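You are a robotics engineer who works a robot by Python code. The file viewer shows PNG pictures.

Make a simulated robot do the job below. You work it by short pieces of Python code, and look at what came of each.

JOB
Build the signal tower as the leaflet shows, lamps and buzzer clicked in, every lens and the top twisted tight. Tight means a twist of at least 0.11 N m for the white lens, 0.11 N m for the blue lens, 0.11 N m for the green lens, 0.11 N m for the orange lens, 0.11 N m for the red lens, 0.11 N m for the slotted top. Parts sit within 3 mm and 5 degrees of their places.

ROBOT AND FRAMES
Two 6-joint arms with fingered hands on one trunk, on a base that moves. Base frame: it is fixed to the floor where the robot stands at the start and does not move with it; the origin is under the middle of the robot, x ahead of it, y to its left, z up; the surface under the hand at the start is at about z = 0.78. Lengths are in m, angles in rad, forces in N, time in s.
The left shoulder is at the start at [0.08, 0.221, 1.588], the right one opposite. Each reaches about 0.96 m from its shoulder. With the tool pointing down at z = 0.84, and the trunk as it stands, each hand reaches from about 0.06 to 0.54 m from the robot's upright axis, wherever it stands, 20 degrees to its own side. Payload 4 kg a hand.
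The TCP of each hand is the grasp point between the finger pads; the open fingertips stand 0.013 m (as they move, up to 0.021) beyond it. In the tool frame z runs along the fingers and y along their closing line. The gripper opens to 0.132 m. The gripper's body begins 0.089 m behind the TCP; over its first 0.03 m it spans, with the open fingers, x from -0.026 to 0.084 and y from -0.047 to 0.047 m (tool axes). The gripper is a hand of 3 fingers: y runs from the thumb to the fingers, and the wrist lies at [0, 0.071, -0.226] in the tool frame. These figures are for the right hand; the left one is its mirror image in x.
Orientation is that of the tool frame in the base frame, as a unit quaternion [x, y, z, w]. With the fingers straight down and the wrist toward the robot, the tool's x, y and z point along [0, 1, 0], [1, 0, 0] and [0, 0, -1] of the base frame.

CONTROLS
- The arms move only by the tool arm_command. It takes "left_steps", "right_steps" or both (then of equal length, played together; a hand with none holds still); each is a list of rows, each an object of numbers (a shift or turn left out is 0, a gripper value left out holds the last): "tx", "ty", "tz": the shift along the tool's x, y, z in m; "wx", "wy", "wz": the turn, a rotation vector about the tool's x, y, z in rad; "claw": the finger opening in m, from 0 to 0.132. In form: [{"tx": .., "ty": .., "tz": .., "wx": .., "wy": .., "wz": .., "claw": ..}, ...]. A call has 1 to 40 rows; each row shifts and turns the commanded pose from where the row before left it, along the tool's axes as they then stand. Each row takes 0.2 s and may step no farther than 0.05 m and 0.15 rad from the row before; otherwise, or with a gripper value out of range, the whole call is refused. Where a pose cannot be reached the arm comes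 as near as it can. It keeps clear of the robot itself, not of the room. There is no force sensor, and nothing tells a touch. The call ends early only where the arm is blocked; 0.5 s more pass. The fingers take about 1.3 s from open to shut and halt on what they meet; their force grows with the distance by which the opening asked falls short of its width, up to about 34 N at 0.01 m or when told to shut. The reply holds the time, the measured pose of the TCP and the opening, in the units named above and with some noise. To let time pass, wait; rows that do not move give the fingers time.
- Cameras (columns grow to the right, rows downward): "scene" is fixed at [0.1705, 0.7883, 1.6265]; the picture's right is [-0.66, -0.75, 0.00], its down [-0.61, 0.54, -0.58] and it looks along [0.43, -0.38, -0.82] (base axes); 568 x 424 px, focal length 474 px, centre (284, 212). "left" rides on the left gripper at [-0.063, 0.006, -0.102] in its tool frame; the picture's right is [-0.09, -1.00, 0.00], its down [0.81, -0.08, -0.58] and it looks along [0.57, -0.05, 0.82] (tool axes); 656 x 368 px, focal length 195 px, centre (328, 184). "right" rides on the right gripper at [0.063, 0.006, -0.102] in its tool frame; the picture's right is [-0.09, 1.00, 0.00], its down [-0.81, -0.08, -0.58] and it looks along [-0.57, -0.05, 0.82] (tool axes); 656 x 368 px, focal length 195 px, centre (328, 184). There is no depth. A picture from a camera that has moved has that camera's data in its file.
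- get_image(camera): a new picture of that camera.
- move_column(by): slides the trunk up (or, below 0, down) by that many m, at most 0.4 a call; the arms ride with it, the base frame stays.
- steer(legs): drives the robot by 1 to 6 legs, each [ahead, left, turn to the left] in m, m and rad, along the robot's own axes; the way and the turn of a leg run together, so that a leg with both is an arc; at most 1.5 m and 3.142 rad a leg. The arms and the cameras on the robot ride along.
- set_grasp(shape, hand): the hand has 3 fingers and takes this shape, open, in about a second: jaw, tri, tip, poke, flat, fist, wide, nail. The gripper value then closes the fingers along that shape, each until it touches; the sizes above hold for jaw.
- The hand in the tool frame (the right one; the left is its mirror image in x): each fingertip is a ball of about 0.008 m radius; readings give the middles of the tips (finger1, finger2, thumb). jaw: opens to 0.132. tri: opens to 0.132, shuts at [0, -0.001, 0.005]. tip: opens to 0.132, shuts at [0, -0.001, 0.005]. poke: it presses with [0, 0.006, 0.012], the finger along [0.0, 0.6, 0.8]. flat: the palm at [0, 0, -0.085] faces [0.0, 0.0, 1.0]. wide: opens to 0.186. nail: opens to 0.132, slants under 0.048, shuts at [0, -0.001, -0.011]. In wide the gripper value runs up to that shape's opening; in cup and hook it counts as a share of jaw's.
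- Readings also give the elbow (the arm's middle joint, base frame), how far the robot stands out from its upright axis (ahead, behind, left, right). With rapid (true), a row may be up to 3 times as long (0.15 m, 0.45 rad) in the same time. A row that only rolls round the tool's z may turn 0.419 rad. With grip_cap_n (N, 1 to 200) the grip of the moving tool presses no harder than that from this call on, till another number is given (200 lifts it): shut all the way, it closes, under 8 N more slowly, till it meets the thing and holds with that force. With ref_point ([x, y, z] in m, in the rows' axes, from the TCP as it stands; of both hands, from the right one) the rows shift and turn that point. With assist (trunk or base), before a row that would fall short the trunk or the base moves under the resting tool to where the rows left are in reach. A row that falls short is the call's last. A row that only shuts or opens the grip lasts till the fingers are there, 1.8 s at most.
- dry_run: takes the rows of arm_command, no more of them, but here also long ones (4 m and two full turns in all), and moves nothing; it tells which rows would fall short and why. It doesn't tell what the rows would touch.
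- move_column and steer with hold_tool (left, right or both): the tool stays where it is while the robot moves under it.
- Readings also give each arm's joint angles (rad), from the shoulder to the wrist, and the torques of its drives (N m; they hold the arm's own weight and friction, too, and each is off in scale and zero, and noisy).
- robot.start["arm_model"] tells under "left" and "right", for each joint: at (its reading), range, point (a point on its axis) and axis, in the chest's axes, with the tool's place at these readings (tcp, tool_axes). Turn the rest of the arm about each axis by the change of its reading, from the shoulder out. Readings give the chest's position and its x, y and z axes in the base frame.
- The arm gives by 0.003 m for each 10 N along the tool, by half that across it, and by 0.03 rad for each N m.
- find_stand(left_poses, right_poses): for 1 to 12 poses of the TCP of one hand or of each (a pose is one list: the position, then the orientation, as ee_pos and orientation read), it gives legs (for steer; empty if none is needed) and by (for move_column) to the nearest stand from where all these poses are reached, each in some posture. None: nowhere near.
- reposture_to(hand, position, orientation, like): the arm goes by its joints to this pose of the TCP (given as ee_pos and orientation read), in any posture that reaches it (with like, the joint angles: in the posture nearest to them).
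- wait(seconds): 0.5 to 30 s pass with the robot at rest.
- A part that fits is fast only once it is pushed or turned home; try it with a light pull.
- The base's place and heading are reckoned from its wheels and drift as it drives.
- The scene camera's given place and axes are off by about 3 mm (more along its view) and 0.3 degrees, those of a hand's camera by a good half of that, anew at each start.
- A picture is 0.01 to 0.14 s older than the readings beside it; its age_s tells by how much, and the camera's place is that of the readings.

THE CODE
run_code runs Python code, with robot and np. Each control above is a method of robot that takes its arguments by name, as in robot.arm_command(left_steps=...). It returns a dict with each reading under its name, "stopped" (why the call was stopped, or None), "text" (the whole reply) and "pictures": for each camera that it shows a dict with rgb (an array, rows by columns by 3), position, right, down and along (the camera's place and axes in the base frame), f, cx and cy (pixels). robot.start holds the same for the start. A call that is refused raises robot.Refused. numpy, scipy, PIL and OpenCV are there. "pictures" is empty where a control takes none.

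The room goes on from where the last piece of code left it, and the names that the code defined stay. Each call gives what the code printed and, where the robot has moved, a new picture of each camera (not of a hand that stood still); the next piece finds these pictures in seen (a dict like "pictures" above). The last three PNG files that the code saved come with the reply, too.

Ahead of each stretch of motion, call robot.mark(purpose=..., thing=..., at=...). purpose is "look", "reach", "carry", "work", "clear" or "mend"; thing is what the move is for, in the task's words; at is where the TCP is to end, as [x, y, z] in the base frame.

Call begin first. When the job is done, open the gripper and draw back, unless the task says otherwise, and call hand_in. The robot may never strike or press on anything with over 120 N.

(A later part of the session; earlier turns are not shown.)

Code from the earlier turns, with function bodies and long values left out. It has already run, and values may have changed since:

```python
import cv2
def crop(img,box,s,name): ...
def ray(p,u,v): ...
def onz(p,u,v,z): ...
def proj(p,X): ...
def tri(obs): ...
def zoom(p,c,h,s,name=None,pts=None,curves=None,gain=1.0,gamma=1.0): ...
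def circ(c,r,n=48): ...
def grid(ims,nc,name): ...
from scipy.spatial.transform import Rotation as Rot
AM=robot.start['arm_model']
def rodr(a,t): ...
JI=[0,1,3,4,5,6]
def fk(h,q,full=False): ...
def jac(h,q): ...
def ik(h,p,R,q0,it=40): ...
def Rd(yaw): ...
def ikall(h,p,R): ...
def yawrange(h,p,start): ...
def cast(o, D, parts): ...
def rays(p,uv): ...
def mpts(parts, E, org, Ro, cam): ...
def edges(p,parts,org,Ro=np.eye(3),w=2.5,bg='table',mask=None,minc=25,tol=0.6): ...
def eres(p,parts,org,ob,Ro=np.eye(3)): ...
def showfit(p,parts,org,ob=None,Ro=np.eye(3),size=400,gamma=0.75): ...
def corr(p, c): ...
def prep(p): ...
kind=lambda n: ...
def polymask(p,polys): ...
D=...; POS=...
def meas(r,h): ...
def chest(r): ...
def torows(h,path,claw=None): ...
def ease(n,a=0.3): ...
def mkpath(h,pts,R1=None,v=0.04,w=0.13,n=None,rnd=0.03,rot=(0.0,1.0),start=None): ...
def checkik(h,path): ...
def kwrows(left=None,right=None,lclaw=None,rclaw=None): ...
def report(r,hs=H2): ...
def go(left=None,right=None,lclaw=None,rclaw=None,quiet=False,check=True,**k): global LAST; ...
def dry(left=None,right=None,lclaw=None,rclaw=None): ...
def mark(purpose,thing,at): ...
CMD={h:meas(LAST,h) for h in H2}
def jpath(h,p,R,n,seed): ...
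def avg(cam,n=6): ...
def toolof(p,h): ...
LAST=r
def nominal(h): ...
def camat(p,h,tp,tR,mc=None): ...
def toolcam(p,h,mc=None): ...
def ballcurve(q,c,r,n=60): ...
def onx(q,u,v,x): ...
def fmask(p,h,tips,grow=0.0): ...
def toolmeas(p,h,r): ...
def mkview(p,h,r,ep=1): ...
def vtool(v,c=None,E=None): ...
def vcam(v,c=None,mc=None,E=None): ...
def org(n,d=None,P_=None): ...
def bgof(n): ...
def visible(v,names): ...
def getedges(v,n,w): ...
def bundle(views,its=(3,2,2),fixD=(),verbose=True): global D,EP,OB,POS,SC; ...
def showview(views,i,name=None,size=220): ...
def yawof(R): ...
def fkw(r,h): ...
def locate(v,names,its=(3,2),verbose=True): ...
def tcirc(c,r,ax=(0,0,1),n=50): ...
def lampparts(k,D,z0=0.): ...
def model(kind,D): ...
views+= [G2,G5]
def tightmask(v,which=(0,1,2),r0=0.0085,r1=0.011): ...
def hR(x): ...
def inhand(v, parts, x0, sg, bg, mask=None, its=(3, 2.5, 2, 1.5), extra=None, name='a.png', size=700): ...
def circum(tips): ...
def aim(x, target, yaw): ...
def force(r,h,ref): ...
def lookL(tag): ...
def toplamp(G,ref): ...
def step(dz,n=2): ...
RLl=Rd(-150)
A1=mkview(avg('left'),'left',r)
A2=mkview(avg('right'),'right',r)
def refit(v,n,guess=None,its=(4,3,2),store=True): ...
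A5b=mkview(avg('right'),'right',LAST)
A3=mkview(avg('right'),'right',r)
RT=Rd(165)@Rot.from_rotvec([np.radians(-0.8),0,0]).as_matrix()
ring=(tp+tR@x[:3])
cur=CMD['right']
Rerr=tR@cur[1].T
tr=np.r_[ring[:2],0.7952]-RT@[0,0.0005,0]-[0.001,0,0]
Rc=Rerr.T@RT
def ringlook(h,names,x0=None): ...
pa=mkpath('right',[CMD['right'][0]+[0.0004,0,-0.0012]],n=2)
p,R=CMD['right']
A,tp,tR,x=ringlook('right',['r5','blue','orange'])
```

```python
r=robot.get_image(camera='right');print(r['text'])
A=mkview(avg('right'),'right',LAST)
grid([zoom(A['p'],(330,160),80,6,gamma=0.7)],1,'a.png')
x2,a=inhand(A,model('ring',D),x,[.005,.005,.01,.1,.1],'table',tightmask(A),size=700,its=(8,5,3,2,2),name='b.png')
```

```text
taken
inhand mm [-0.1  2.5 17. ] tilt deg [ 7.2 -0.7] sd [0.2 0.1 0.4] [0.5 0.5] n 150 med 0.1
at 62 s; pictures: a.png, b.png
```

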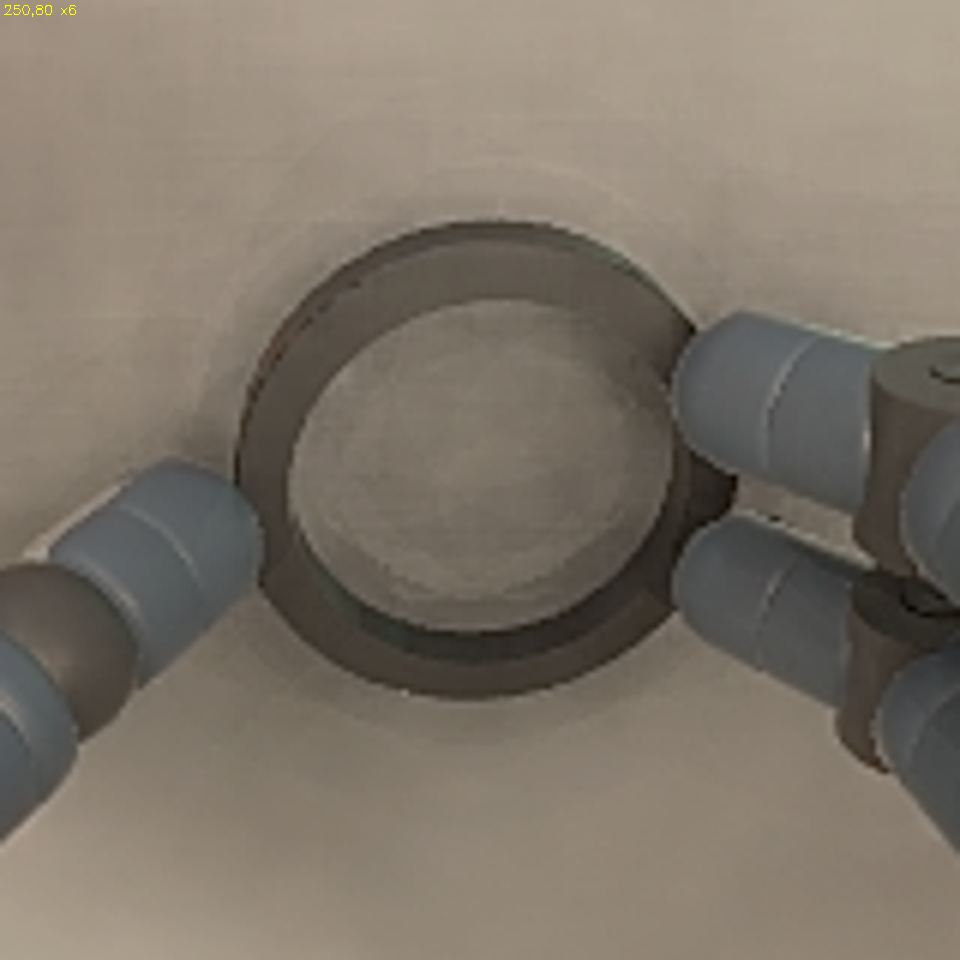

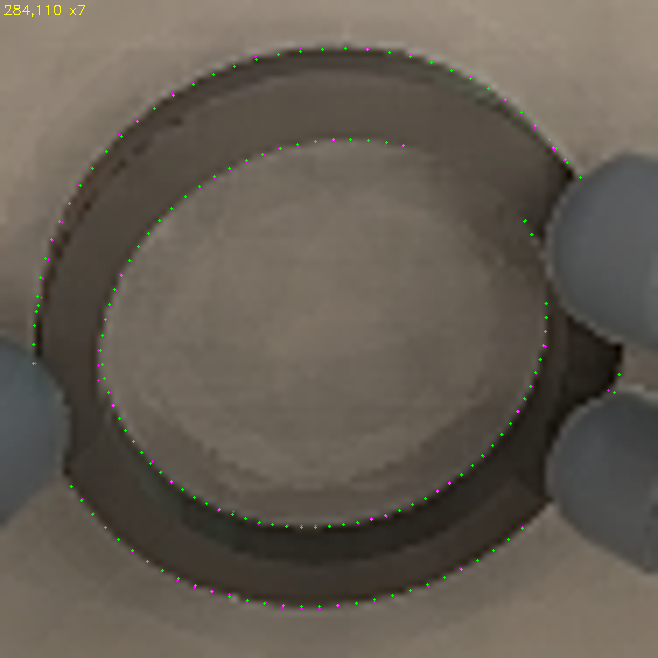

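```python
XR=x2.copy();CMD['right']=(tp,tR)
p1,R1=aim(XR,np.r_[POS['base'],0.848],180)
pa=mkpath('right',[np.r_[tp[:2],0.88],p1+[0,0,0.014],p1],R1,v=0.03,rnd=0.04)
dry(right=pa)
r=go(right=pa)
A=mkview(avg('right'),'right',r);print(r['right_fingertips'])
tp,tR=locate(A,['base','r2','r3','buz','white','red','blue']);print((tp-p1)*1e3,Rot.from_matrix(tR@R1.T).as_rotvec()*1e3)
grid([zoom(A['p'],(330,150),80,6,gamma=0.6)],1,'a.png')
```

```text
18 right ok margin 0.26 j6 end [-0.6   0.09  1.53 -0.48 -1.3  -2.15]
every row is in reach
right fingertips at the last pose, as now bent (base frame): [[0.563, 0.294, 0.863], [0.563, 0.318, 0.862], [0.624, 0.305, 0.855]]
t 65.9 chest [0.1667, 0.1583, 1.4865]
right pos [0.5927 0.3054 0.8648] err mm [-2.8 -1.2  0.3] rot mrad [ 0.7  3.8 -1.5] w 0.0439 tq [0.79, 13.02, -0.31, 8.73, -0.29, 0.56, 0.16]
[[0.0124, 0.0303, 0.0049], [-0.0114, 0.0302, 0.0065], [-0.0003, -0.0308, 0.0038]]
locate [-0.   0.7  0.1 -4.9  1.7 -0.4] {'base': 116, 'r2': 2, 'r3': 184, 'buz': 30, 'white': 150} med 0.13
[-2.55784288  0.07585834  0.87946019] [-4.34887503  5.26068592 -3.21706459]
at 66 s; pictures: scene, right, a.png
```

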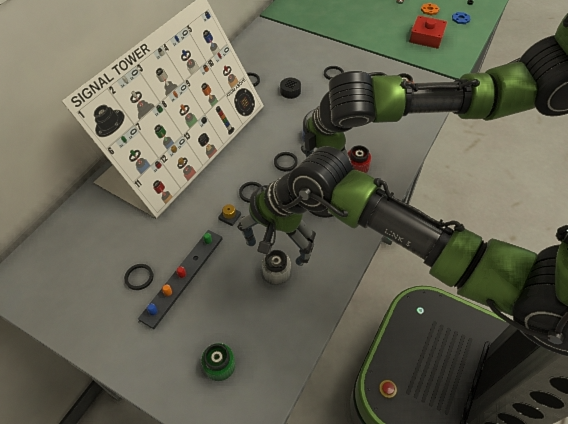

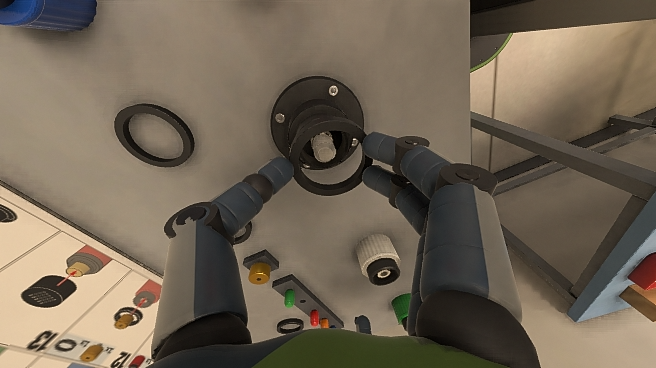

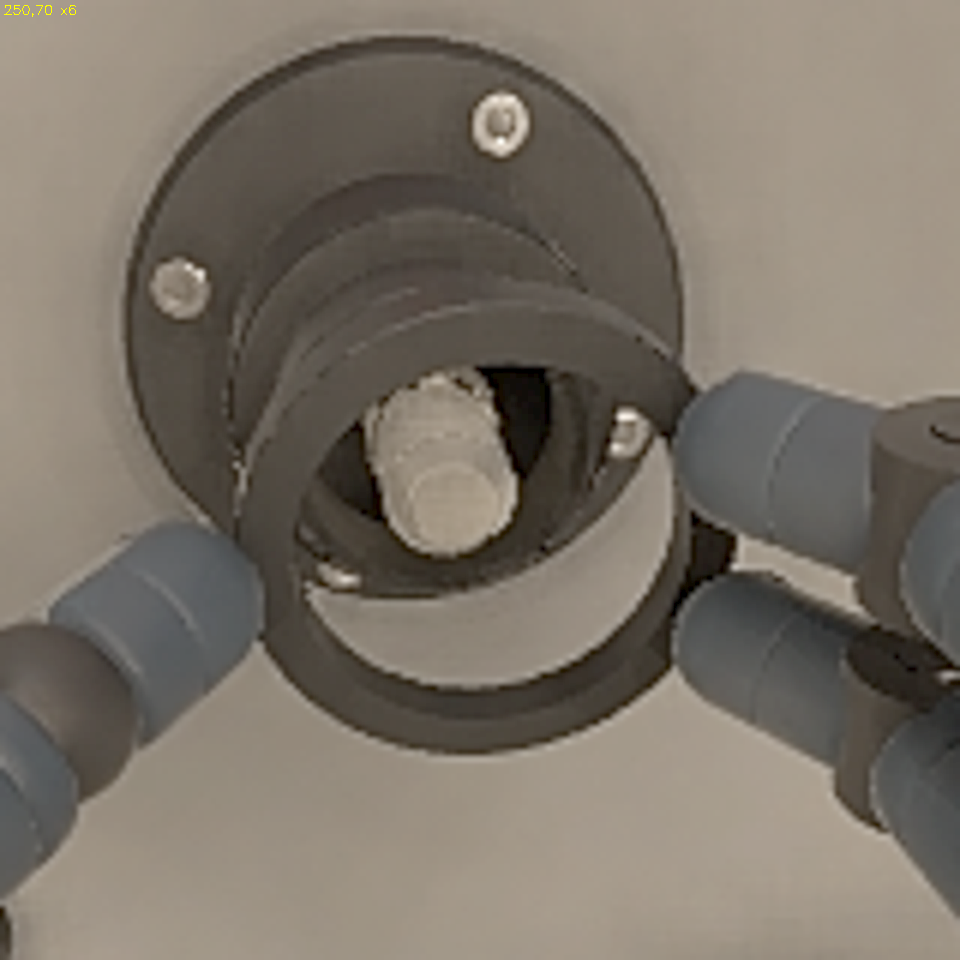

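```python
def heldmask(v,parts,x,grow=2):
    q=toolcam(v['p'],v['h']);H,W=q['rgb'].shape[:2];u,w=np.meshgrid(np.arange(220,440)+.5,np.arange(60,280)+.5);Ro=hR(x)
    hit=cast(Ro.T@(q['position']-x[:3]),rays(q,np.c_[u.ravel(),w.ravel()])@Ro,parts)[1]>=0
    m=np.zeros((H,W),np.uint8);m[60:280,220:440]=hit.reshape(220,220)
    return cv2.dilate(m,np.ones((2*grow+1,)*2,np.uint8))>0
A['p']['mask']|=heldmask(A,model('ring',D),XR)
A['p']['mask']|=polymask(A['p'],[[(308,128),(338,128),(340,166),(308,166)]])
A['objs']=['base','r3','buz','white','lgreen','blue']
A1['objs']=['white','r2','r3','lgreen','lred'];A2['objs']=['r5','blue','orange','r3','r4'];A2['objs'].remove('r4')
A3['objs']=['r5','blue','orange'];A5b['objs']=['r5','blue','orange']
for v in views: v['objs']=[n for n in v['objs']]
views+=[A1,A2,A3,A5b,A]
bundle(views,its=(2,2))
tp,tR=vtool(A)
x3,a=inhand(A,model('ring',D),XR,[.002,.002,.002,.05,.05],'table',tightmask(A)|polymask(A['p'],[[(260,60),(380,60),(372,135),(358,146),(335,170),(300,174),(270,150)]]),size=600)
print('ring off',(tp+tR@x3[:3]-np.r_[POS['base'],0.848])*1e3,(tR@hR(x3))[:,2],(tp+tR@XR[:3]-np.r_[POS['base'],0.848])*1e3)
q=vcam(A);B=np.r_[POS['base'],D['zt']];zs=D['zt']+D['Hb']+D['Hs'];T=np.r_[POS['base'],zs]
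b=zoom(q,(318,130),60,8,curves=[circ(B+[0,0,D['Hf']],D['Rf'],80),circ(B+[0,0,D['Hb']],D['Rb']),circ(B+[0,0,D['Hb']+D['Hn']],D['Rni']),circ(T+[0,0,.0207],.0056,20)],gamma=0.55)
grid([b,a],2,'a.png')
```

```text
med 0.3124111208039027 10685
MC [-1.3  0.1  0.7  1.4  0.5  1.6 -0.7  0.6 -0.1  0.9  0.2 -3.7] 
sd [0.4 0.5 0.9 0.6 0.8 0.9 0.6 0.5 1.  0.6 0.7 0.9]
SC [-1.7  0.7 -1.3  5.5 -8.7  3.1] EP [-1.5 -0.1  0.5]
{'zt': 779.7, 'Rl': 27.5, 'Hl': 35.7, 'Rn': 21.4, 'Rni': 18.0, 'Hn': 13.3, 'Rs': 8.9, 'Rsi': 5.1, 'Hs': 10.2, 'Rro': 27.8, 'Rri': 22.1, 'Hr': 7.0, 'Rf': 44.7, 'Hf': 3.5, 'Rb': 27.6, 'Hb': 29.5, 'Rt': 27.8, 'Ht': 24.7, 'Rp': 8.0, 'Hp': 16.1, 'Hk': 15.0, 'Rz': 13.3, 'Hz': 14.7, 'Hc': 3.8, 'Rc': 5.7, 'Hkz': 13.6}
{'base': [0.5907, 0.3062], 'red': [0.6127, 0.177], 'blue': [0.7476, 0.1903], 'orange': [0.7121, -0.0971], 'r4': [0.649, -0.0196], 'r3': [0.7344, 0.2945], 'r2': [0.7172, 0.4132], 'r1': [0.7009, 0.7172], 'buz': [0.6975, 0.4915], 'white': [0.5279, 0.5026], 'green': [0.4526, 0.7024], 'top': [0.9154, 0.1165], 'r5': [0.8893, -0.0211], 'r6': [1.0229, 0.1704], 'lgreen': [0.6708, 0.566], 'lwhite': [0.6562, 0.609], 'lred': [0.6421, 0.6512], 'lorange': [0.6272, 0.6938], 'lblue': [0.6127, 0.7368]}
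scene [0. 0. 0. 0. 0. 0.]
left [ 0.1 -0.3  0.3  0.2 -0.7  0. ]
right [-0.1 -0.1 -0.8  0.3  1.1  0.3]
left [ 0.3  0.   0.2  0.9 -0.4 -0.1]
right [-0.3  0.3  0.1  0.1  0.1  0.3]
left [ 0.1  0.9 -0.6  0.6 -0.3 -0.2]
right [-0.5  0.1  1.2  0.7  0.1 -1.2]
left [ 0.4 -0.1  0.1 -0.8 -0.4  0.5]
right [-0.4 -0.7 -0.7  0.3  0.6 -0. ]
left [-0.2  0.1  0.1  0.1  0.5 -0.7]
left [ 0.1 -0.8 -0.3  0.1 -0.2  0.2]
left [-0.3 -0.1 -0.  -0.1 -0.2 -0.2]
left [-0.3  0.   0.3  0.2  0.3  0.4]
right [-0.2  0.5 -0.1 -0.7 -0.8  0.6]
right [0.2 0.2 0.7 0.8 0.6 0.5]
right [ 1.1 -0.2 -0.1  0.4 -0.4  0.1]
right [-0.3 -0.1 -0.3 -1.1  0.2 -0. ]
inhand mm [-0.2  2.5 18.5] tilt deg [ 7.2 -0.2] sd [1.  0.2 0.8] [1.4 2.2] n 75 med 0.09
ring off [-2.91253505 -0.25864692 -1.05140924] [0.00469532 0.00981506 0.99994081] [-2.70415288 -0.32229115  0.45916121]
at 66 s; pictures: a.png
```

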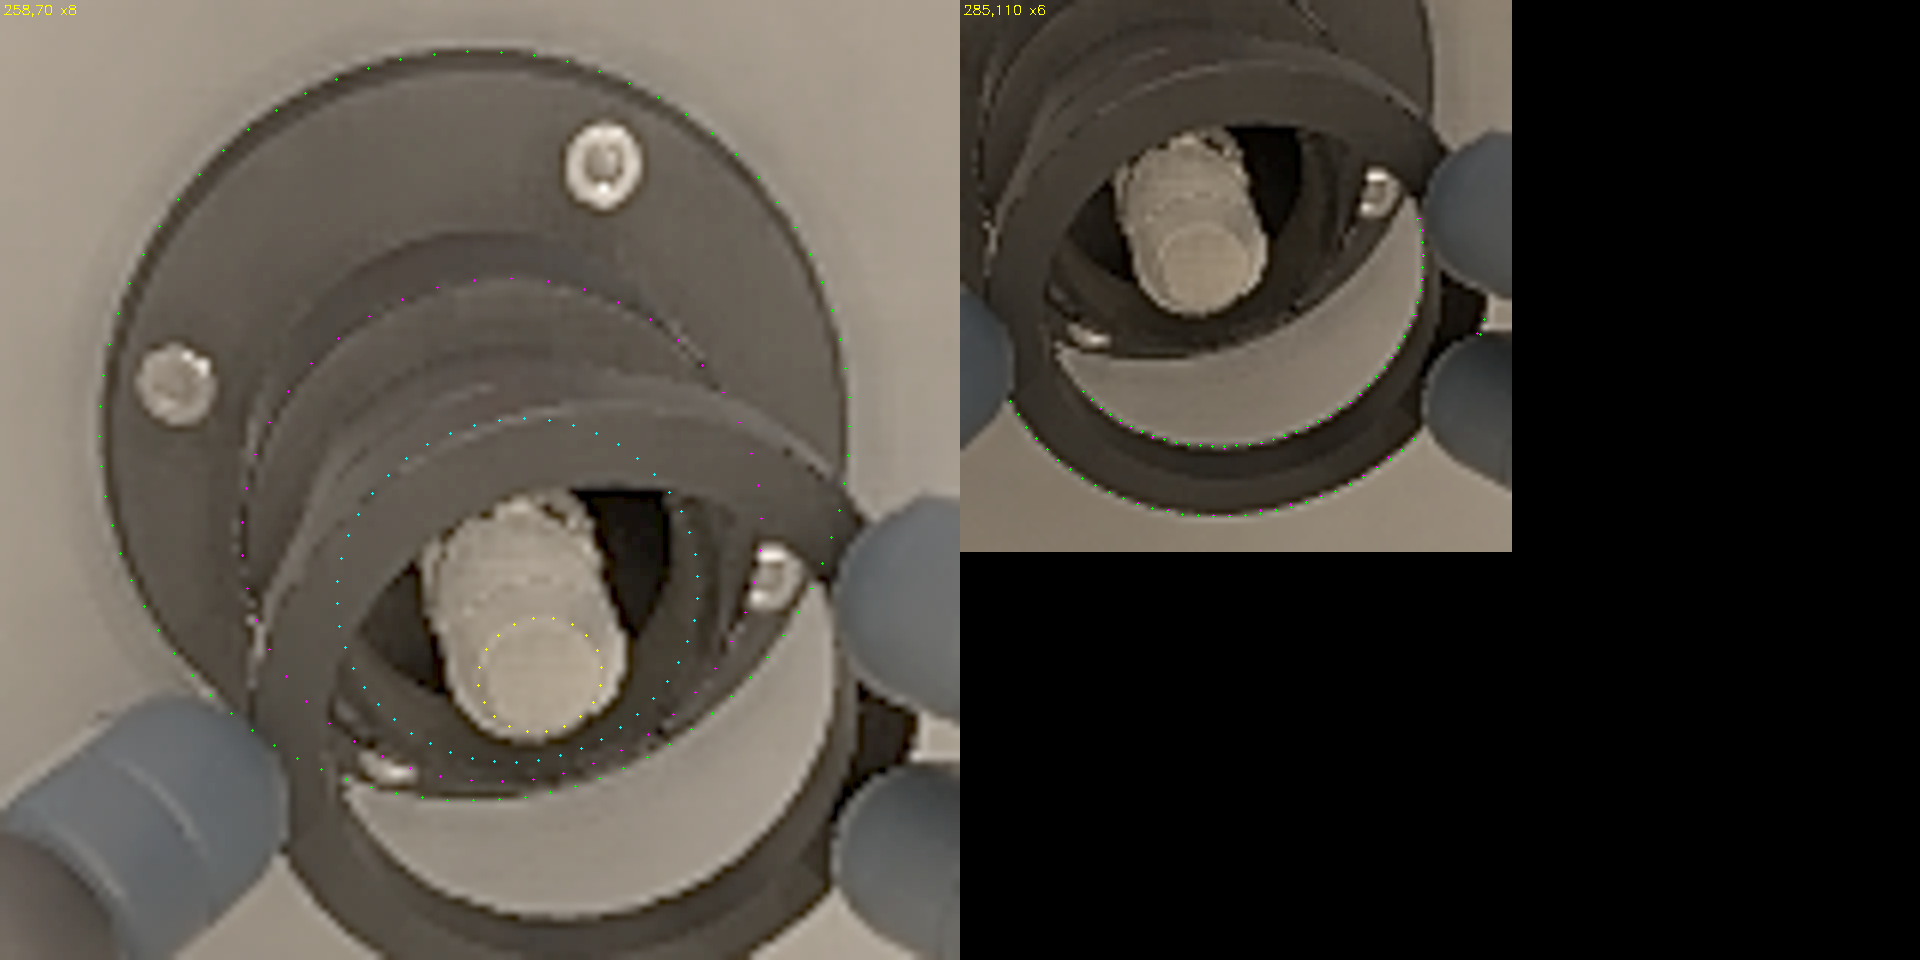

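```python
XR=np.r_[-0.0001,0.0025,0.0179,np.radians(7.2),np.radians(-0.5)]
CMD['right']=(tp,tR)
zn=D['zt']+D['Hb']+D['Hn']
p1,R1=aim(XR,np.r_[POS['base'],zn+0.003],180)
r=go(right=mkpath('right',[p1+[0,0,0.012],p1],R1,n=6,rnd=0.008))
def lookR(names,parts,x):
    A=mkview(avg('right'),'right',LAST);A['p']['mask']|=heldmask(A,parts,x,3)|polymask(A['p'],[[(305,130),(345,130),(345,185),(305,185)]])
    tp,tR=locate(A,names);print('hand err',((tp-CMD['right'][0])*1e3).round(1),(Rot.from_matrix(tR@CMD['right'][1].T).as_rotvec()*1e3).round(1),'held off',((tp+tR@x[:3]-np.r_[POS['base'],0])*1e3).round(1),(tR@hR(x))[:,2].round(3))
    return A,tp,tR
A,tp,tR=lookR(['base','r3','buz','white','lgreen','blue'],model('ring',D),XR)
q=vcam(A);rc=tp+tR@XR[:3]
zoom(q,(326,145),60,8,'a.png',curves=[circ(B+[0,0,D['Hb']+D['Hn']],D['Rn']),circ(rc+[0,0,.007],.022),circ(rc+[0,0,.007],.0278)],gamma=0.55);
```

```text
t 67.5 chest [0.1667, 0.1584, 1.4865]
right pos [0.5944 0.3066 0.8417] err mm [-1.   0.3 -1.2] rot mrad [-4.1  6.  -1.2] w 0.0439 tq [0.89, 12.91, 0.0, 8.44, -0.47, 0.55, 0.15]
locate [ 0.4  0.1 -0.2 -0.7 -0.   0.5] {'base': 59, 'r3': 179, 'buz': 31, 'white': 125, 'lgreen': 27} med 0.14
hand err [ 0.4  0.3 -0.8] [-4.8  6.4 -2.4] held off [  0.3   0.2 824.6] [0.006 0.005 1.   ]
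at 67 s; pictures: scene, right, a.png
```

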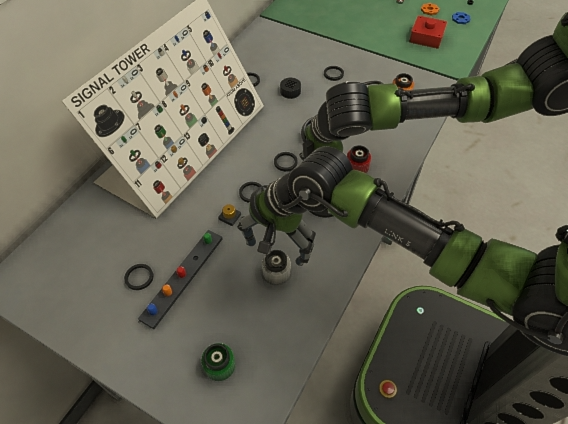

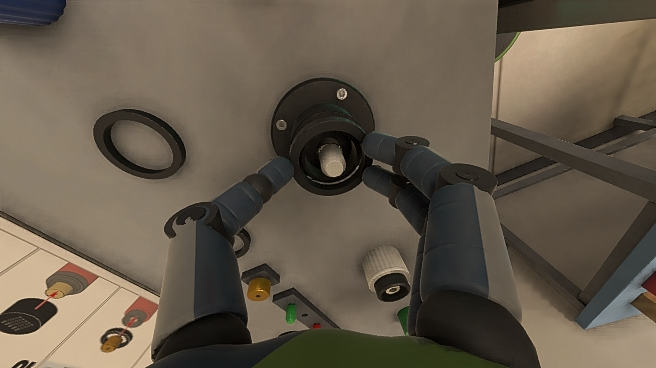

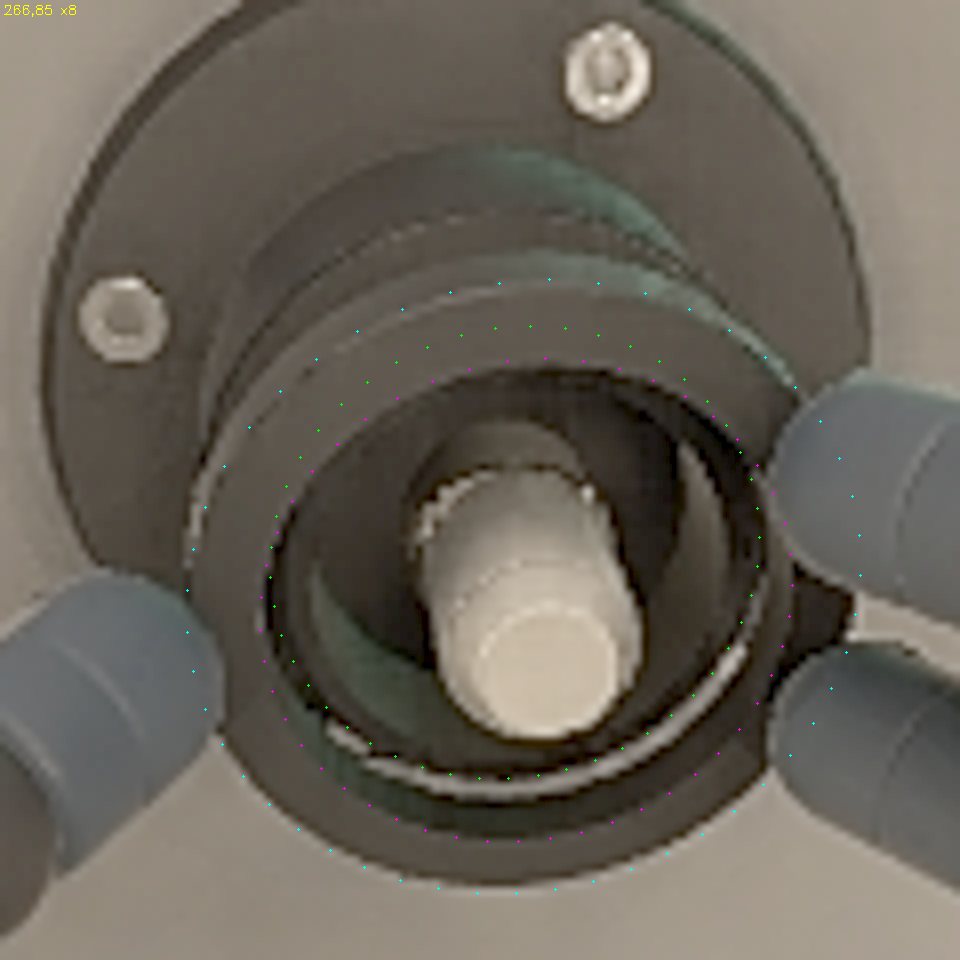

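```python
p,R=CMD['right'];REFR=LAST
r=go(right=mkpath('right',[p+[-0.0003,-0.0002,-0.002],p+[-0.0003,-0.0002,-0.0150]],n=7,rnd=0.001))
print(r['right_fingertips'],force(r,'right',REFR))
A,tp,tR=lookR(['base','r3','buz','white','lgreen','blue'],model('ring',D),XR)
q=vcam(A);rc=B+[0,0,D['Hb']]
zoom(q,(326,150),60,8,'a.png',curves=[circ(B+[0,0,D['Hb']+D['Hn']],D['Rn']),circ(rc+[0,0,.007],.0278)],gamma=0.55);
```

```text
t 69.1 chest [0.1665, 0.1584, 1.4866]
right pos [0.595  0.3047 0.8272] err mm [-0.1 -1.4 -0.7] rot mrad [-1.3  6.  -1.4] w 0.0439 tq [0.75, 12.81, -0.01, 8.21, -0.43, 0.49, 0.19]
[[0.0124, 0.0303, 0.0049], [-0.0114, 0.0302, 0.0065], [-0.0003, -0.0308, 0.0038]] (array([-0.14, -0.1 , -0.23,  0.04, -0.06,  0.04]), np.float64(-0.6))
locate [ 0.2  0.7  0.4 -2.6 -0.1 -0.4] {'base': 58, 'r3': 180, 'buz': 26, 'white': 104, 'lgreen': 14} med 0.14
hand err [ 0.7  0.3 -0.1] [-4.2  7.  -2.5] held off [  0.3   0.  810.4] [0.007 0.004 1.   ]
at 69 s; pictures: scene, right, a.png
```

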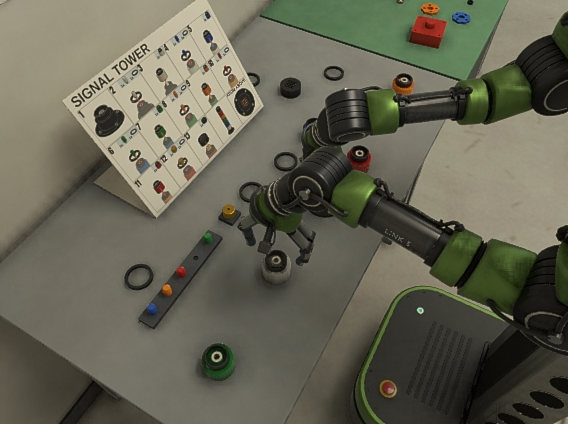

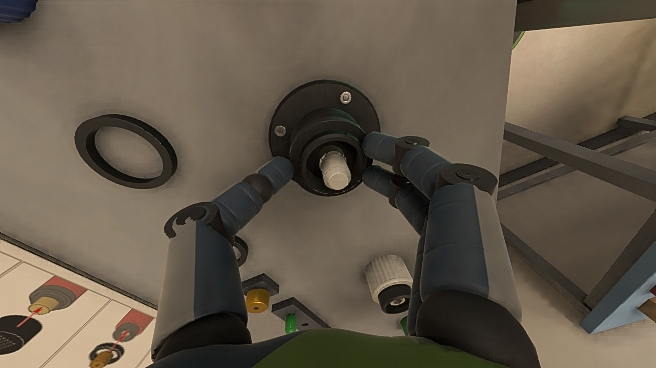

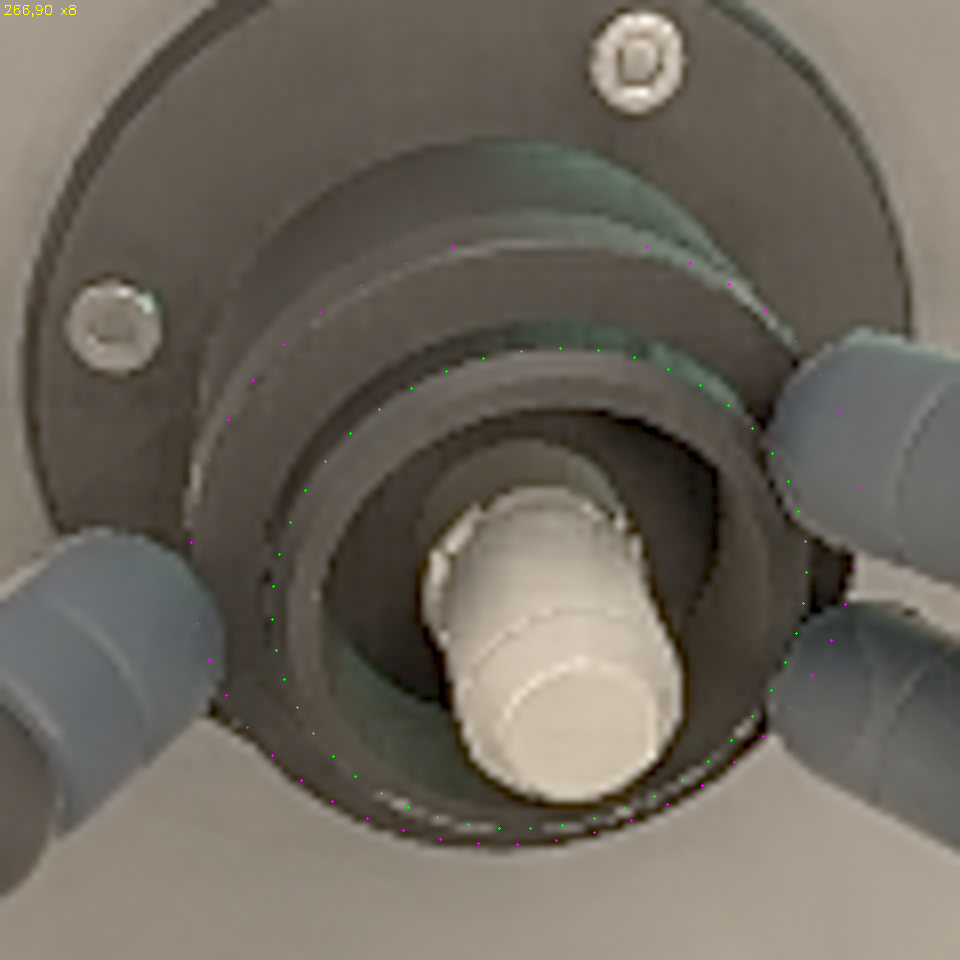

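```python
p,R=CMD['right']
mark('clear','ring',[0.70,0.04,0.92])
r=go(right=[(p-[0,0,0.001],R)]*2,rclaw=[None,0.074],quiet=True)
A=mkview(avg('right'),'right',r);A['p']['mask']|=polymask(A['p'],[[(285,115),(378,115),(378,200),(285,200)]]);tp,tR=locate(A,['base','r3','buz','white'])
q=vcam(A);a=zoom(q,(326,150),55,6,curves=[circ(rc+[0,0,.007],.0278)],gamma=0.55)
AL=mkview(avg('left'),'left',r);tpl,tRl=locate(AL,['white','r3','lgreen','lred']);refit(AL,'white',store=False)
CMD['left']=(tpl,tRl);CMD['right']=(tp,tR)
tl=np.r_[POS['white'],0.807]-RLl@[0,0.0005,0]
pr=mkpath('right',[tp+[0,0,0.075],[0.70,0.04,0.92]],Rd(165),rot=(0.15,1),v=0.04,rnd=0.04)
pl=mkpath('left',[tl+[0,0,0.04],tl],RLl,n=len(pr))
mark('reach','white lens',tl)
r=go(pl,pr)
AL=mkview(avg('left'),'left',r);tpl,tRl=locate(AL,['white','r3','lgreen','lred','r2']);print((tpl-tl)*1e3)
x,b=inhand(AL,model('white',D),np.r_[tRl.T@(org('white')-tpl),0,0],[.003,.003,.003,.01,.01],'table',tightmask(AL),size=660)
grid([a,b],2,'a.png')
```

```text
locate [ 0.7 -0.1  0.7 -2.4  0.3 -0.6] {'base': 64, 'r3': 181, 'buz': 27, 'white': 113} med 0.12
locate [ 0.6 -0.4 -0.2 -0.3 -0.2  0.7] {'white': 216, 'r3': 108, 'lgreen': 50, 'lred': 99} med 0.22
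white [0.5279 0.5026] moved mm [0. 0.] 216 0.28
t 73.3 chest [0.1661, 0.1573, 1.4871]
left pos [0.5294 0.5033 0.8067] err mm [ 1.   0.5 -0.3] rot mrad [-2.5  3.7  4.4] w 0.0827 tq [0.0, 6.54, 0.2, 6.24, -0.13, 0.5, -0.12]
right pos [0.7009 0.0391 0.9188] err mm [ 0.9 -0.9 -1.2] rot mrad [ 0.8 -4.4  8. ] w 0.0739 tq [0.41, 9.43, -0.36, 8.93, -0.39, 0.72, 0.2]
locate [-0.5 -0.3  0.   1.   0.8 -0.5] {'white': 239, 'r3': 63, 'lgreen': 46, 'r2': 73} med 0.18
[ 0.27254754  0.83398047 -0.003561  ]
inhand mm [ 0.6  0.9 27.5] tilt deg [ 0.4 -0.2] sd [0.1 0.1 0.2] [0.2 0.2] n 235 med 0.19
at 73 s; pictures: scene, right, left, a.png
```

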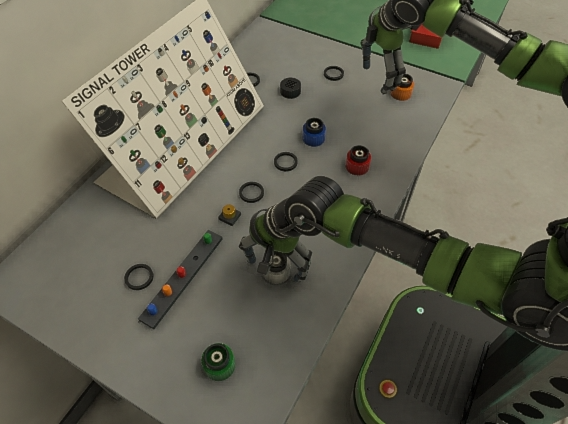

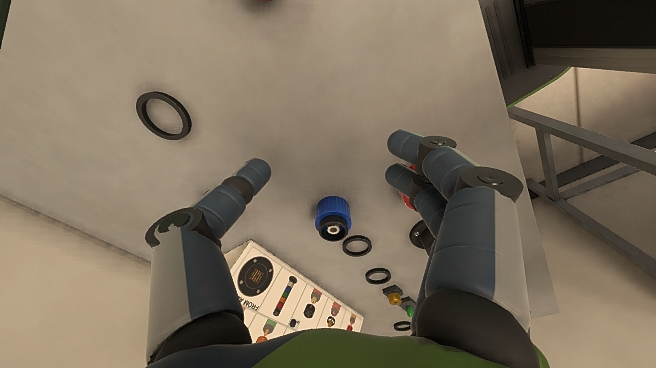

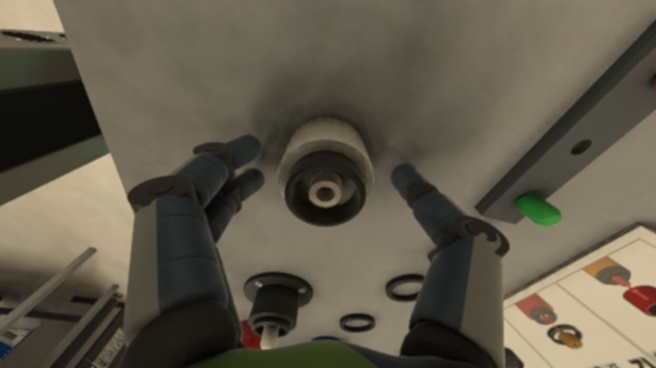

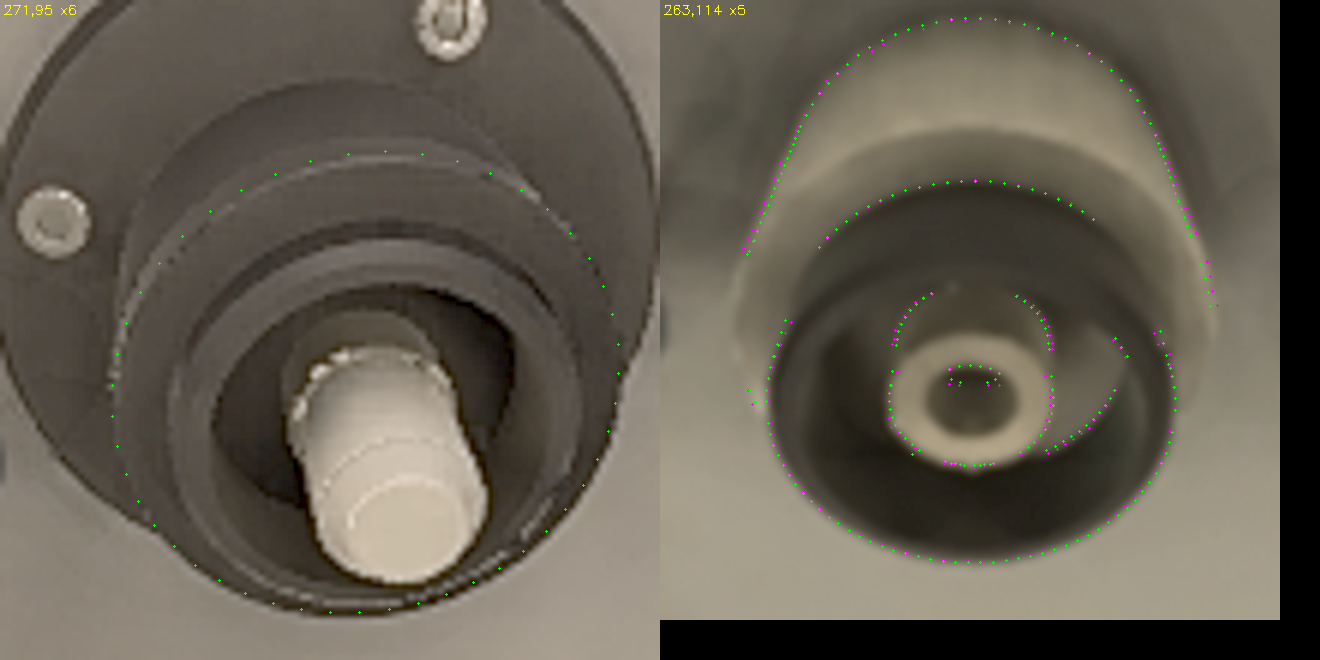

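```python
def yawspan(h,p,y0,cz=None):
    c,M=chest(LAST)
    if cz is not None:c=np.r_[c[:2],cz]
    q,ok=ik(h,M.T@(p-c),M.T@Rd(y0),[0,0.2,0,1.4,-0.5,-1.3,-2.0]);res=[]
    if not ok:return None
    rg=np.array(AM[h]['range'])
    for d in(-2,2):
        y=y0;qq=q.copy()
        while abs(y-y0)<350:
            q2,ok=ik(h,M.T@(p-c),M.T@Rd(y+d),qq,15)
            if not ok or np.abs(q2-qq).max()>0.4 or np.minimum(q2-rg[:,0],rg[:,1]-q2)[JI].min()<0.04:break
            y+=d;qq=q2
        res.append(y)
    return res
for z in (0.877,0.86,0.843):print(z,[(cz,yawspan('left',np.r_[POS['base'],z],-140,cz)) for cz in (1.487,1.52,1.55,1.585)])
CMD['left']=(tpl,RLl)
r=go(left=[CMD['left']],lclaw=0.0,grip_cap_n=8)
print(r['left_fingertips'],circum(r['left_fingertips']))
AL=mkview(avg('left'),'left',r)
XW,b=inhand(AL,model('white',D),x,[.003,.003,.003,.05,.05],'table',tightmask(AL),size=660)
```

```text
0.877 [(1.487, [-182, -74]), (1.52, [-184, -62]), (1.55, [-184, -44]), (1.585, [-184, 162])]
0.86 [(1.487, [-184, -68]), (1.52, [-184, -54]), (1.55, [-184, 162]), (1.585, [-184, 162])]
0.843 [(1.487, [-184, -62]), (1.52, [-184, -40]), (1.55, [-184, 162]), (1.585, [-186, -32])]
t 75.3 chest [0.1662, 0.1573, 1.4871]
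left pos [0.5295 0.5034 0.8066] err mm [ 0.9 -0.2 -0.4] rot mrad [-2.5  3.7  4.4] w 0.0492 tq [-1.05, 6.25, -0.05, 7.31, -0.15, 0.49, -0.05]
[[-0.0119, 0.0324, 0.0047], [0.0115, 0.0312, 0.0055], [0.0003, -0.0341, 0.0034]] (array([-0.00183708, -0.00012297]), np.float64(0.0340441749696162))
inhand mm [ 0.6 -0.3 27.1] tilt deg [ 1.4 -0.2] sd [0.1 0.2 0.2] [0.2 0.2] n 205 med 0.15
at 75 s; pictures: scene, left, a.png
```

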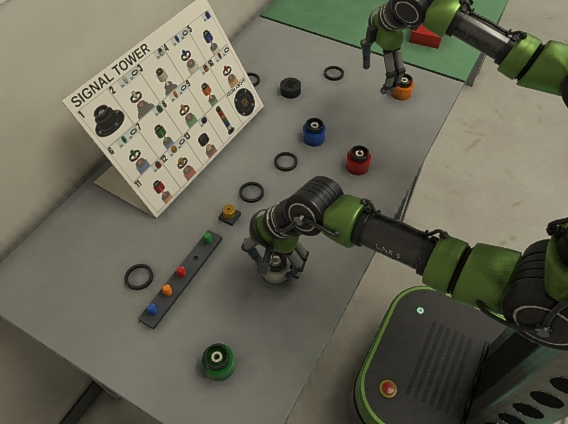

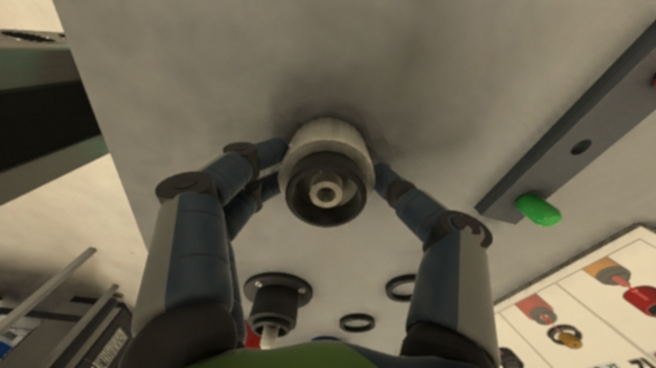

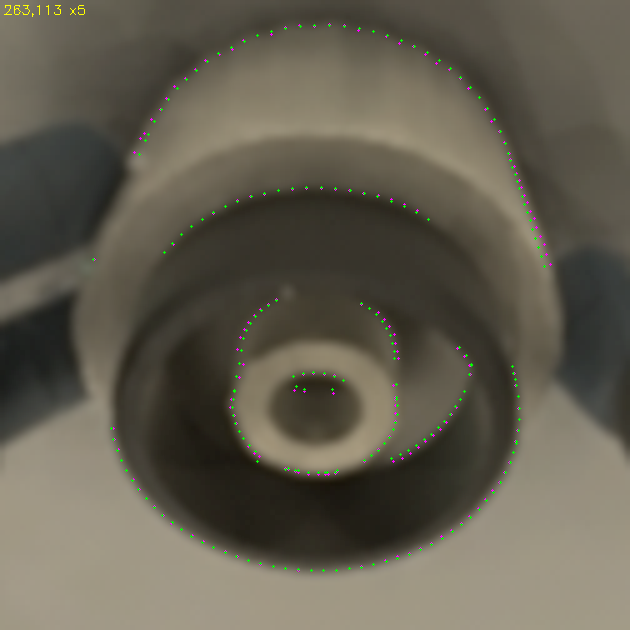

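```python
p1,R1=aim(XW,np.r_[POS['base'],0.849],-80)
p=CMD['left'][0]
mark('carry','white lens',np.r_[POS['base'],0.846])
pa=mkpath('left',[p+[0,0,0.085],p1+[0,0,0.016],p1],R1,rot=(0.1,0.95),v=0.03,rnd=0.04)
dry(left=pa)
r=go(left=pa)
def lookH(h,names,parts,x,fit=True,bg='table',sg=(.002,.002,.002,.03,.03),extra_mask=None):
    A=mkview(avg(h),h,LAST)
    if fit:
        m=tightmask(A)
        if extra_mask is not None:m=m|extra_mask
        x,a=inhand(A,parts,x,sg,bg,m,size=660,name=None)
    else:a=zoom(A['p'],(326,160),66,5,gamma=0.7)
    A['p']['mask']|=heldmask(A,parts,x,3)
    tp,tR=locate(A,names);print('hand err',((tp-CMD[h][0])*1e3).round(1),(Rot.from_matrix(tR@CMD[h][1].T).as_rotvec()*1e3).round(1),'held off',((tp+tR@x[:3]-np.r_[POS['base'],0])*1e3).round(1),(tR@hR(x))[:,2].round(3))
    return A,tp,tR,x,a
A,tp,tR,XW,a=lookH('left',['base','r2','r3','buz','blue','red','top'],model('white',D),XW)
grid([a,showfit(vcam(A),model('base',D),org('base'),A['ob']['base'],size=660)],2,'a.png')
```

```text
16 left ok margin 0.08 j5 end [-0.67  0.22  1.38 -0.62 -1.9  -1.19]
every row is in reach
left fingertips at the last pose, as now bent (base frame): [[0.585, 0.272, 0.872], [0.608, 0.277, 0.872], [0.585, 0.339, 0.871]]
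t 79.4 chest [0.167, 0.1582, 1.4868]
left pos [0.5912 0.3051 0.8751] err mm [ 1.2 -1.4 -1. ] rot mrad [-3.3 -1.3 -2.3] w 0.049 tq [-0.63, 12.9, -0.08, 7.2, -0.53, -0.2, -0.08]
inhand mm [ 0.  -0.2 27.2] tilt deg [ 1.2 -1.3] sd [0.1 0.1 0.2] [0.2 0.2] n 188 med 0.13
locate [-0.4  0.1  0.2 -2.3 -0.3 -0.5] {'base': 67, 'r2': 140, 'r3': 80, 'buz': 0, 'blue': 0, 'red': 199, 'top': 0} med 0.14
hand err [ 1.  -1.3  0.1] [-4.3 -2.5 -3.1] held off [  0.5  -1.6 849. ] [0.016 0.012 1.   ]
at 79 s; pictures: scene, left, a.png
```

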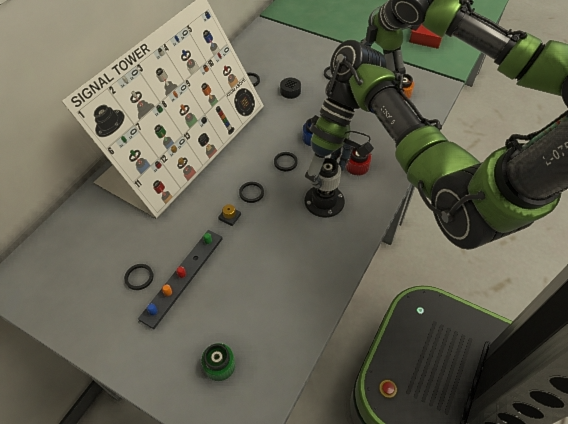

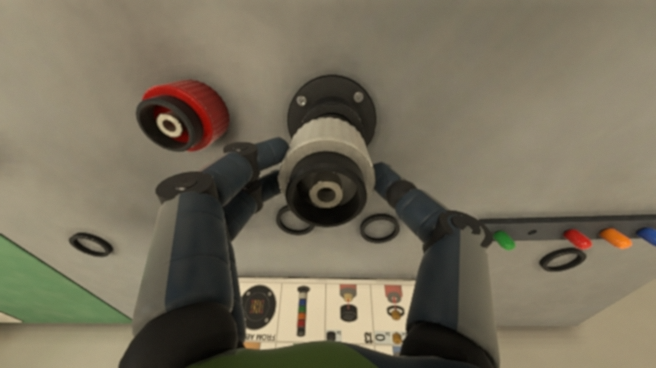

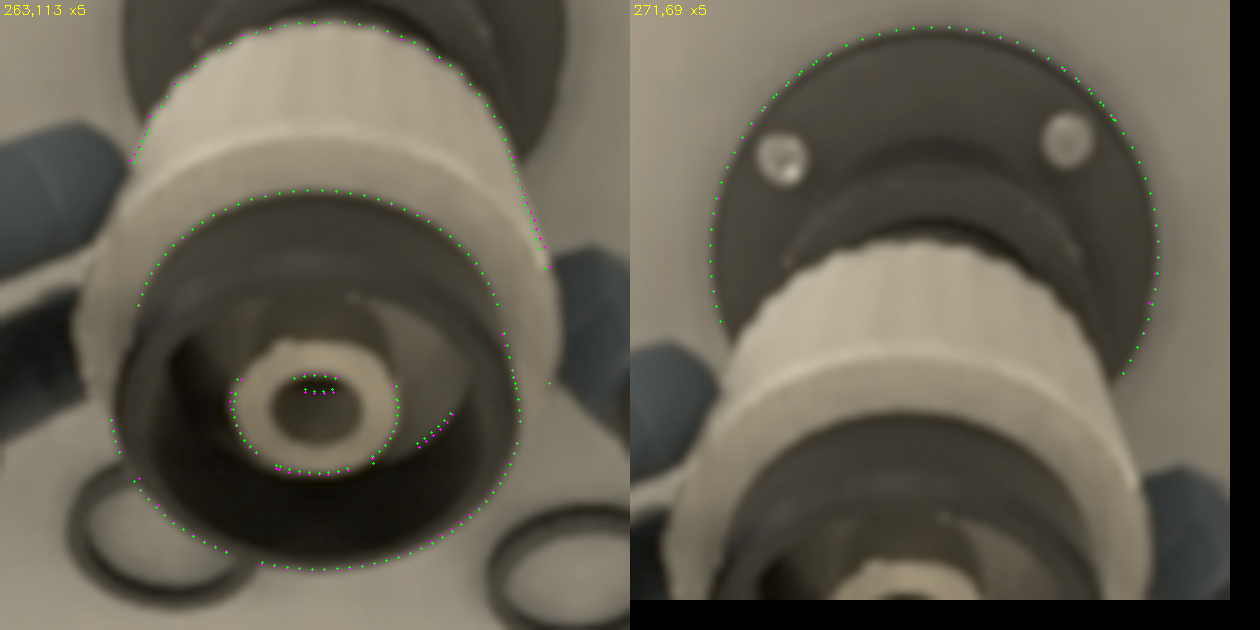

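```python
XW=np.r_[0.0002,-0.00025,0.02715,np.radians(1.3),np.radians(-0.8)]
CMD['left']=(tp,tR)
p1,R1=aim(XW,np.r_[POS['base'],zn+0.003],-80)
r=go(left=mkpath('left',[p1+[0,0,0.012],p1],R1,n=6,rnd=0.008))
NL=['base','r2','r3','red','r5','r1']
A,tp,tR,x,a=lookH('left',NL,model('white',D),XW)
grid([a],1,'a.png')
```

```text
t 81.0 chest [0.1671, 0.1581, 1.4868]
left pos [0.5899 0.3079 0.853 ] err mm [-0.2  1.4  0.4] rot mrad [1.  4.1 5.7] w 0.049 tq [-0.51, 12.93, 0.52, 5.7, -0.46, -0.28, -0.09]
inhand mm [ 0.  -0.2 27.2] tilt deg [ 1.1 -1.3] sd [0.1 0.2 0.2] [0.2 0.2] n 183 med 0.13
locate [-0.   0.1  0.4 -1.3  0.1 -0.5] {'base': 58, 'r2': 150, 'r3': 137, 'red': 183, 'r5': 118, 'r1': 122} med 0.15
hand err [-0.6  1.6  0.4] [-1.2  5.8  4.5] held off [ -0.9   1.4 825.8] [0.014 0.005 1.   ]
at 81 s; pictures: scene, left, a.png
```

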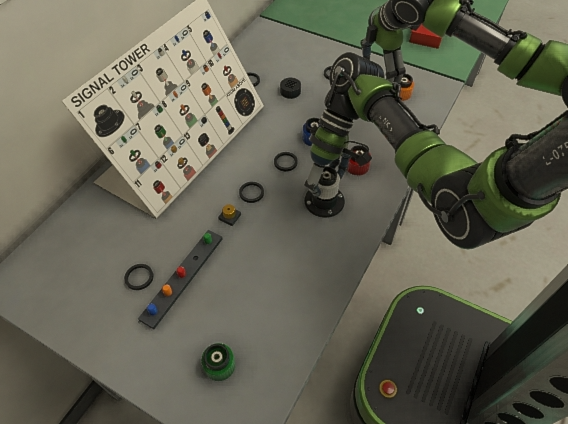

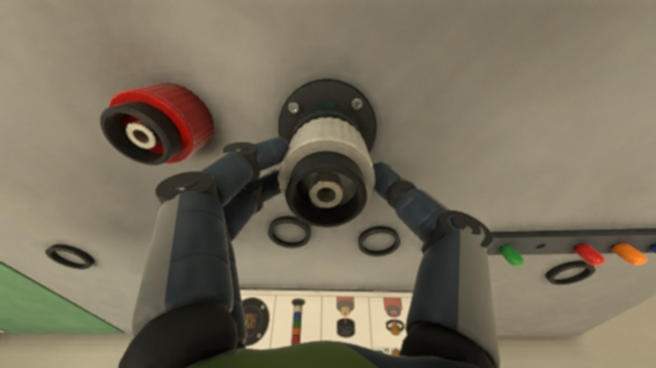

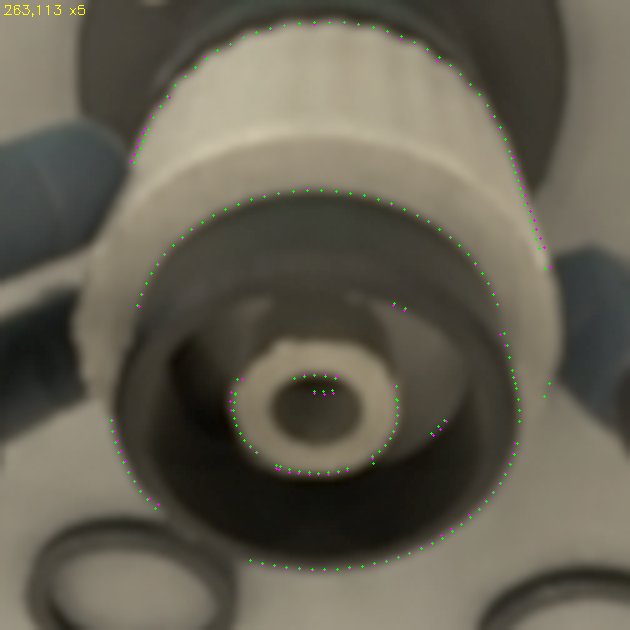

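```python
REF=LAST
p,R=CMD['left'];d=np.array([0.0005,-0.0011,0])
R2=Rot.from_rotvec([0.001,-0.005,0]).as_matrix()@R
r=go(left=mkpath('left',[p+d+[0,0,-0.0015],p+d+[0,0,-0.0115]],R2,n=7,rnd=0.001,rot=(0,0.4)))
print(force(r,'left',REF),r['left_fingertips'])
A,tp,tR,x,a=lookH('left',NL,model('white',D),XW)
grid([a],1,'a.png')
```

```text
t 82.6 chest [0.1655, 0.1561, 1.4874]
left pos [0.5914 0.307  0.8458] err mm [0.8 1.6 4.7] rot mrad [-0.   9.   5.7] w 0.049 tq [-0.3, 10.3, 0.26, 3.7, 0.03, 0.84, 0.29]
(array([ 0.21, -2.63, -2.  ,  0.49,  1.12,  0.38]), np.float64(-7.5)) [[-0.0115, 0.0308, 0.0045], [0.0115, 0.0312, 0.0055], [0.0003, -0.0341, 0.0034]]
inhand mm [-0.5 -0.3 25.6] tilt deg [ 1.5 -1.8] sd [0.1 0.2 0.2] [0.2 0.2] n 184 med 0.13
locate [-0.7 -0.4  0.4 -1.5 -0.  -0.7] {'base': 59, 'r2': 153, 'r3': 143, 'red': 190, 'r5': 119, 'r1': 122} med 0.14
hand err [-0.6  1.2  4.8] [-1.6  8.7  5.2] held off [ -0.9   0.1 820.3] [0.022 0.    1.   ]
at 83 s; pictures: scene, left, a.png
```

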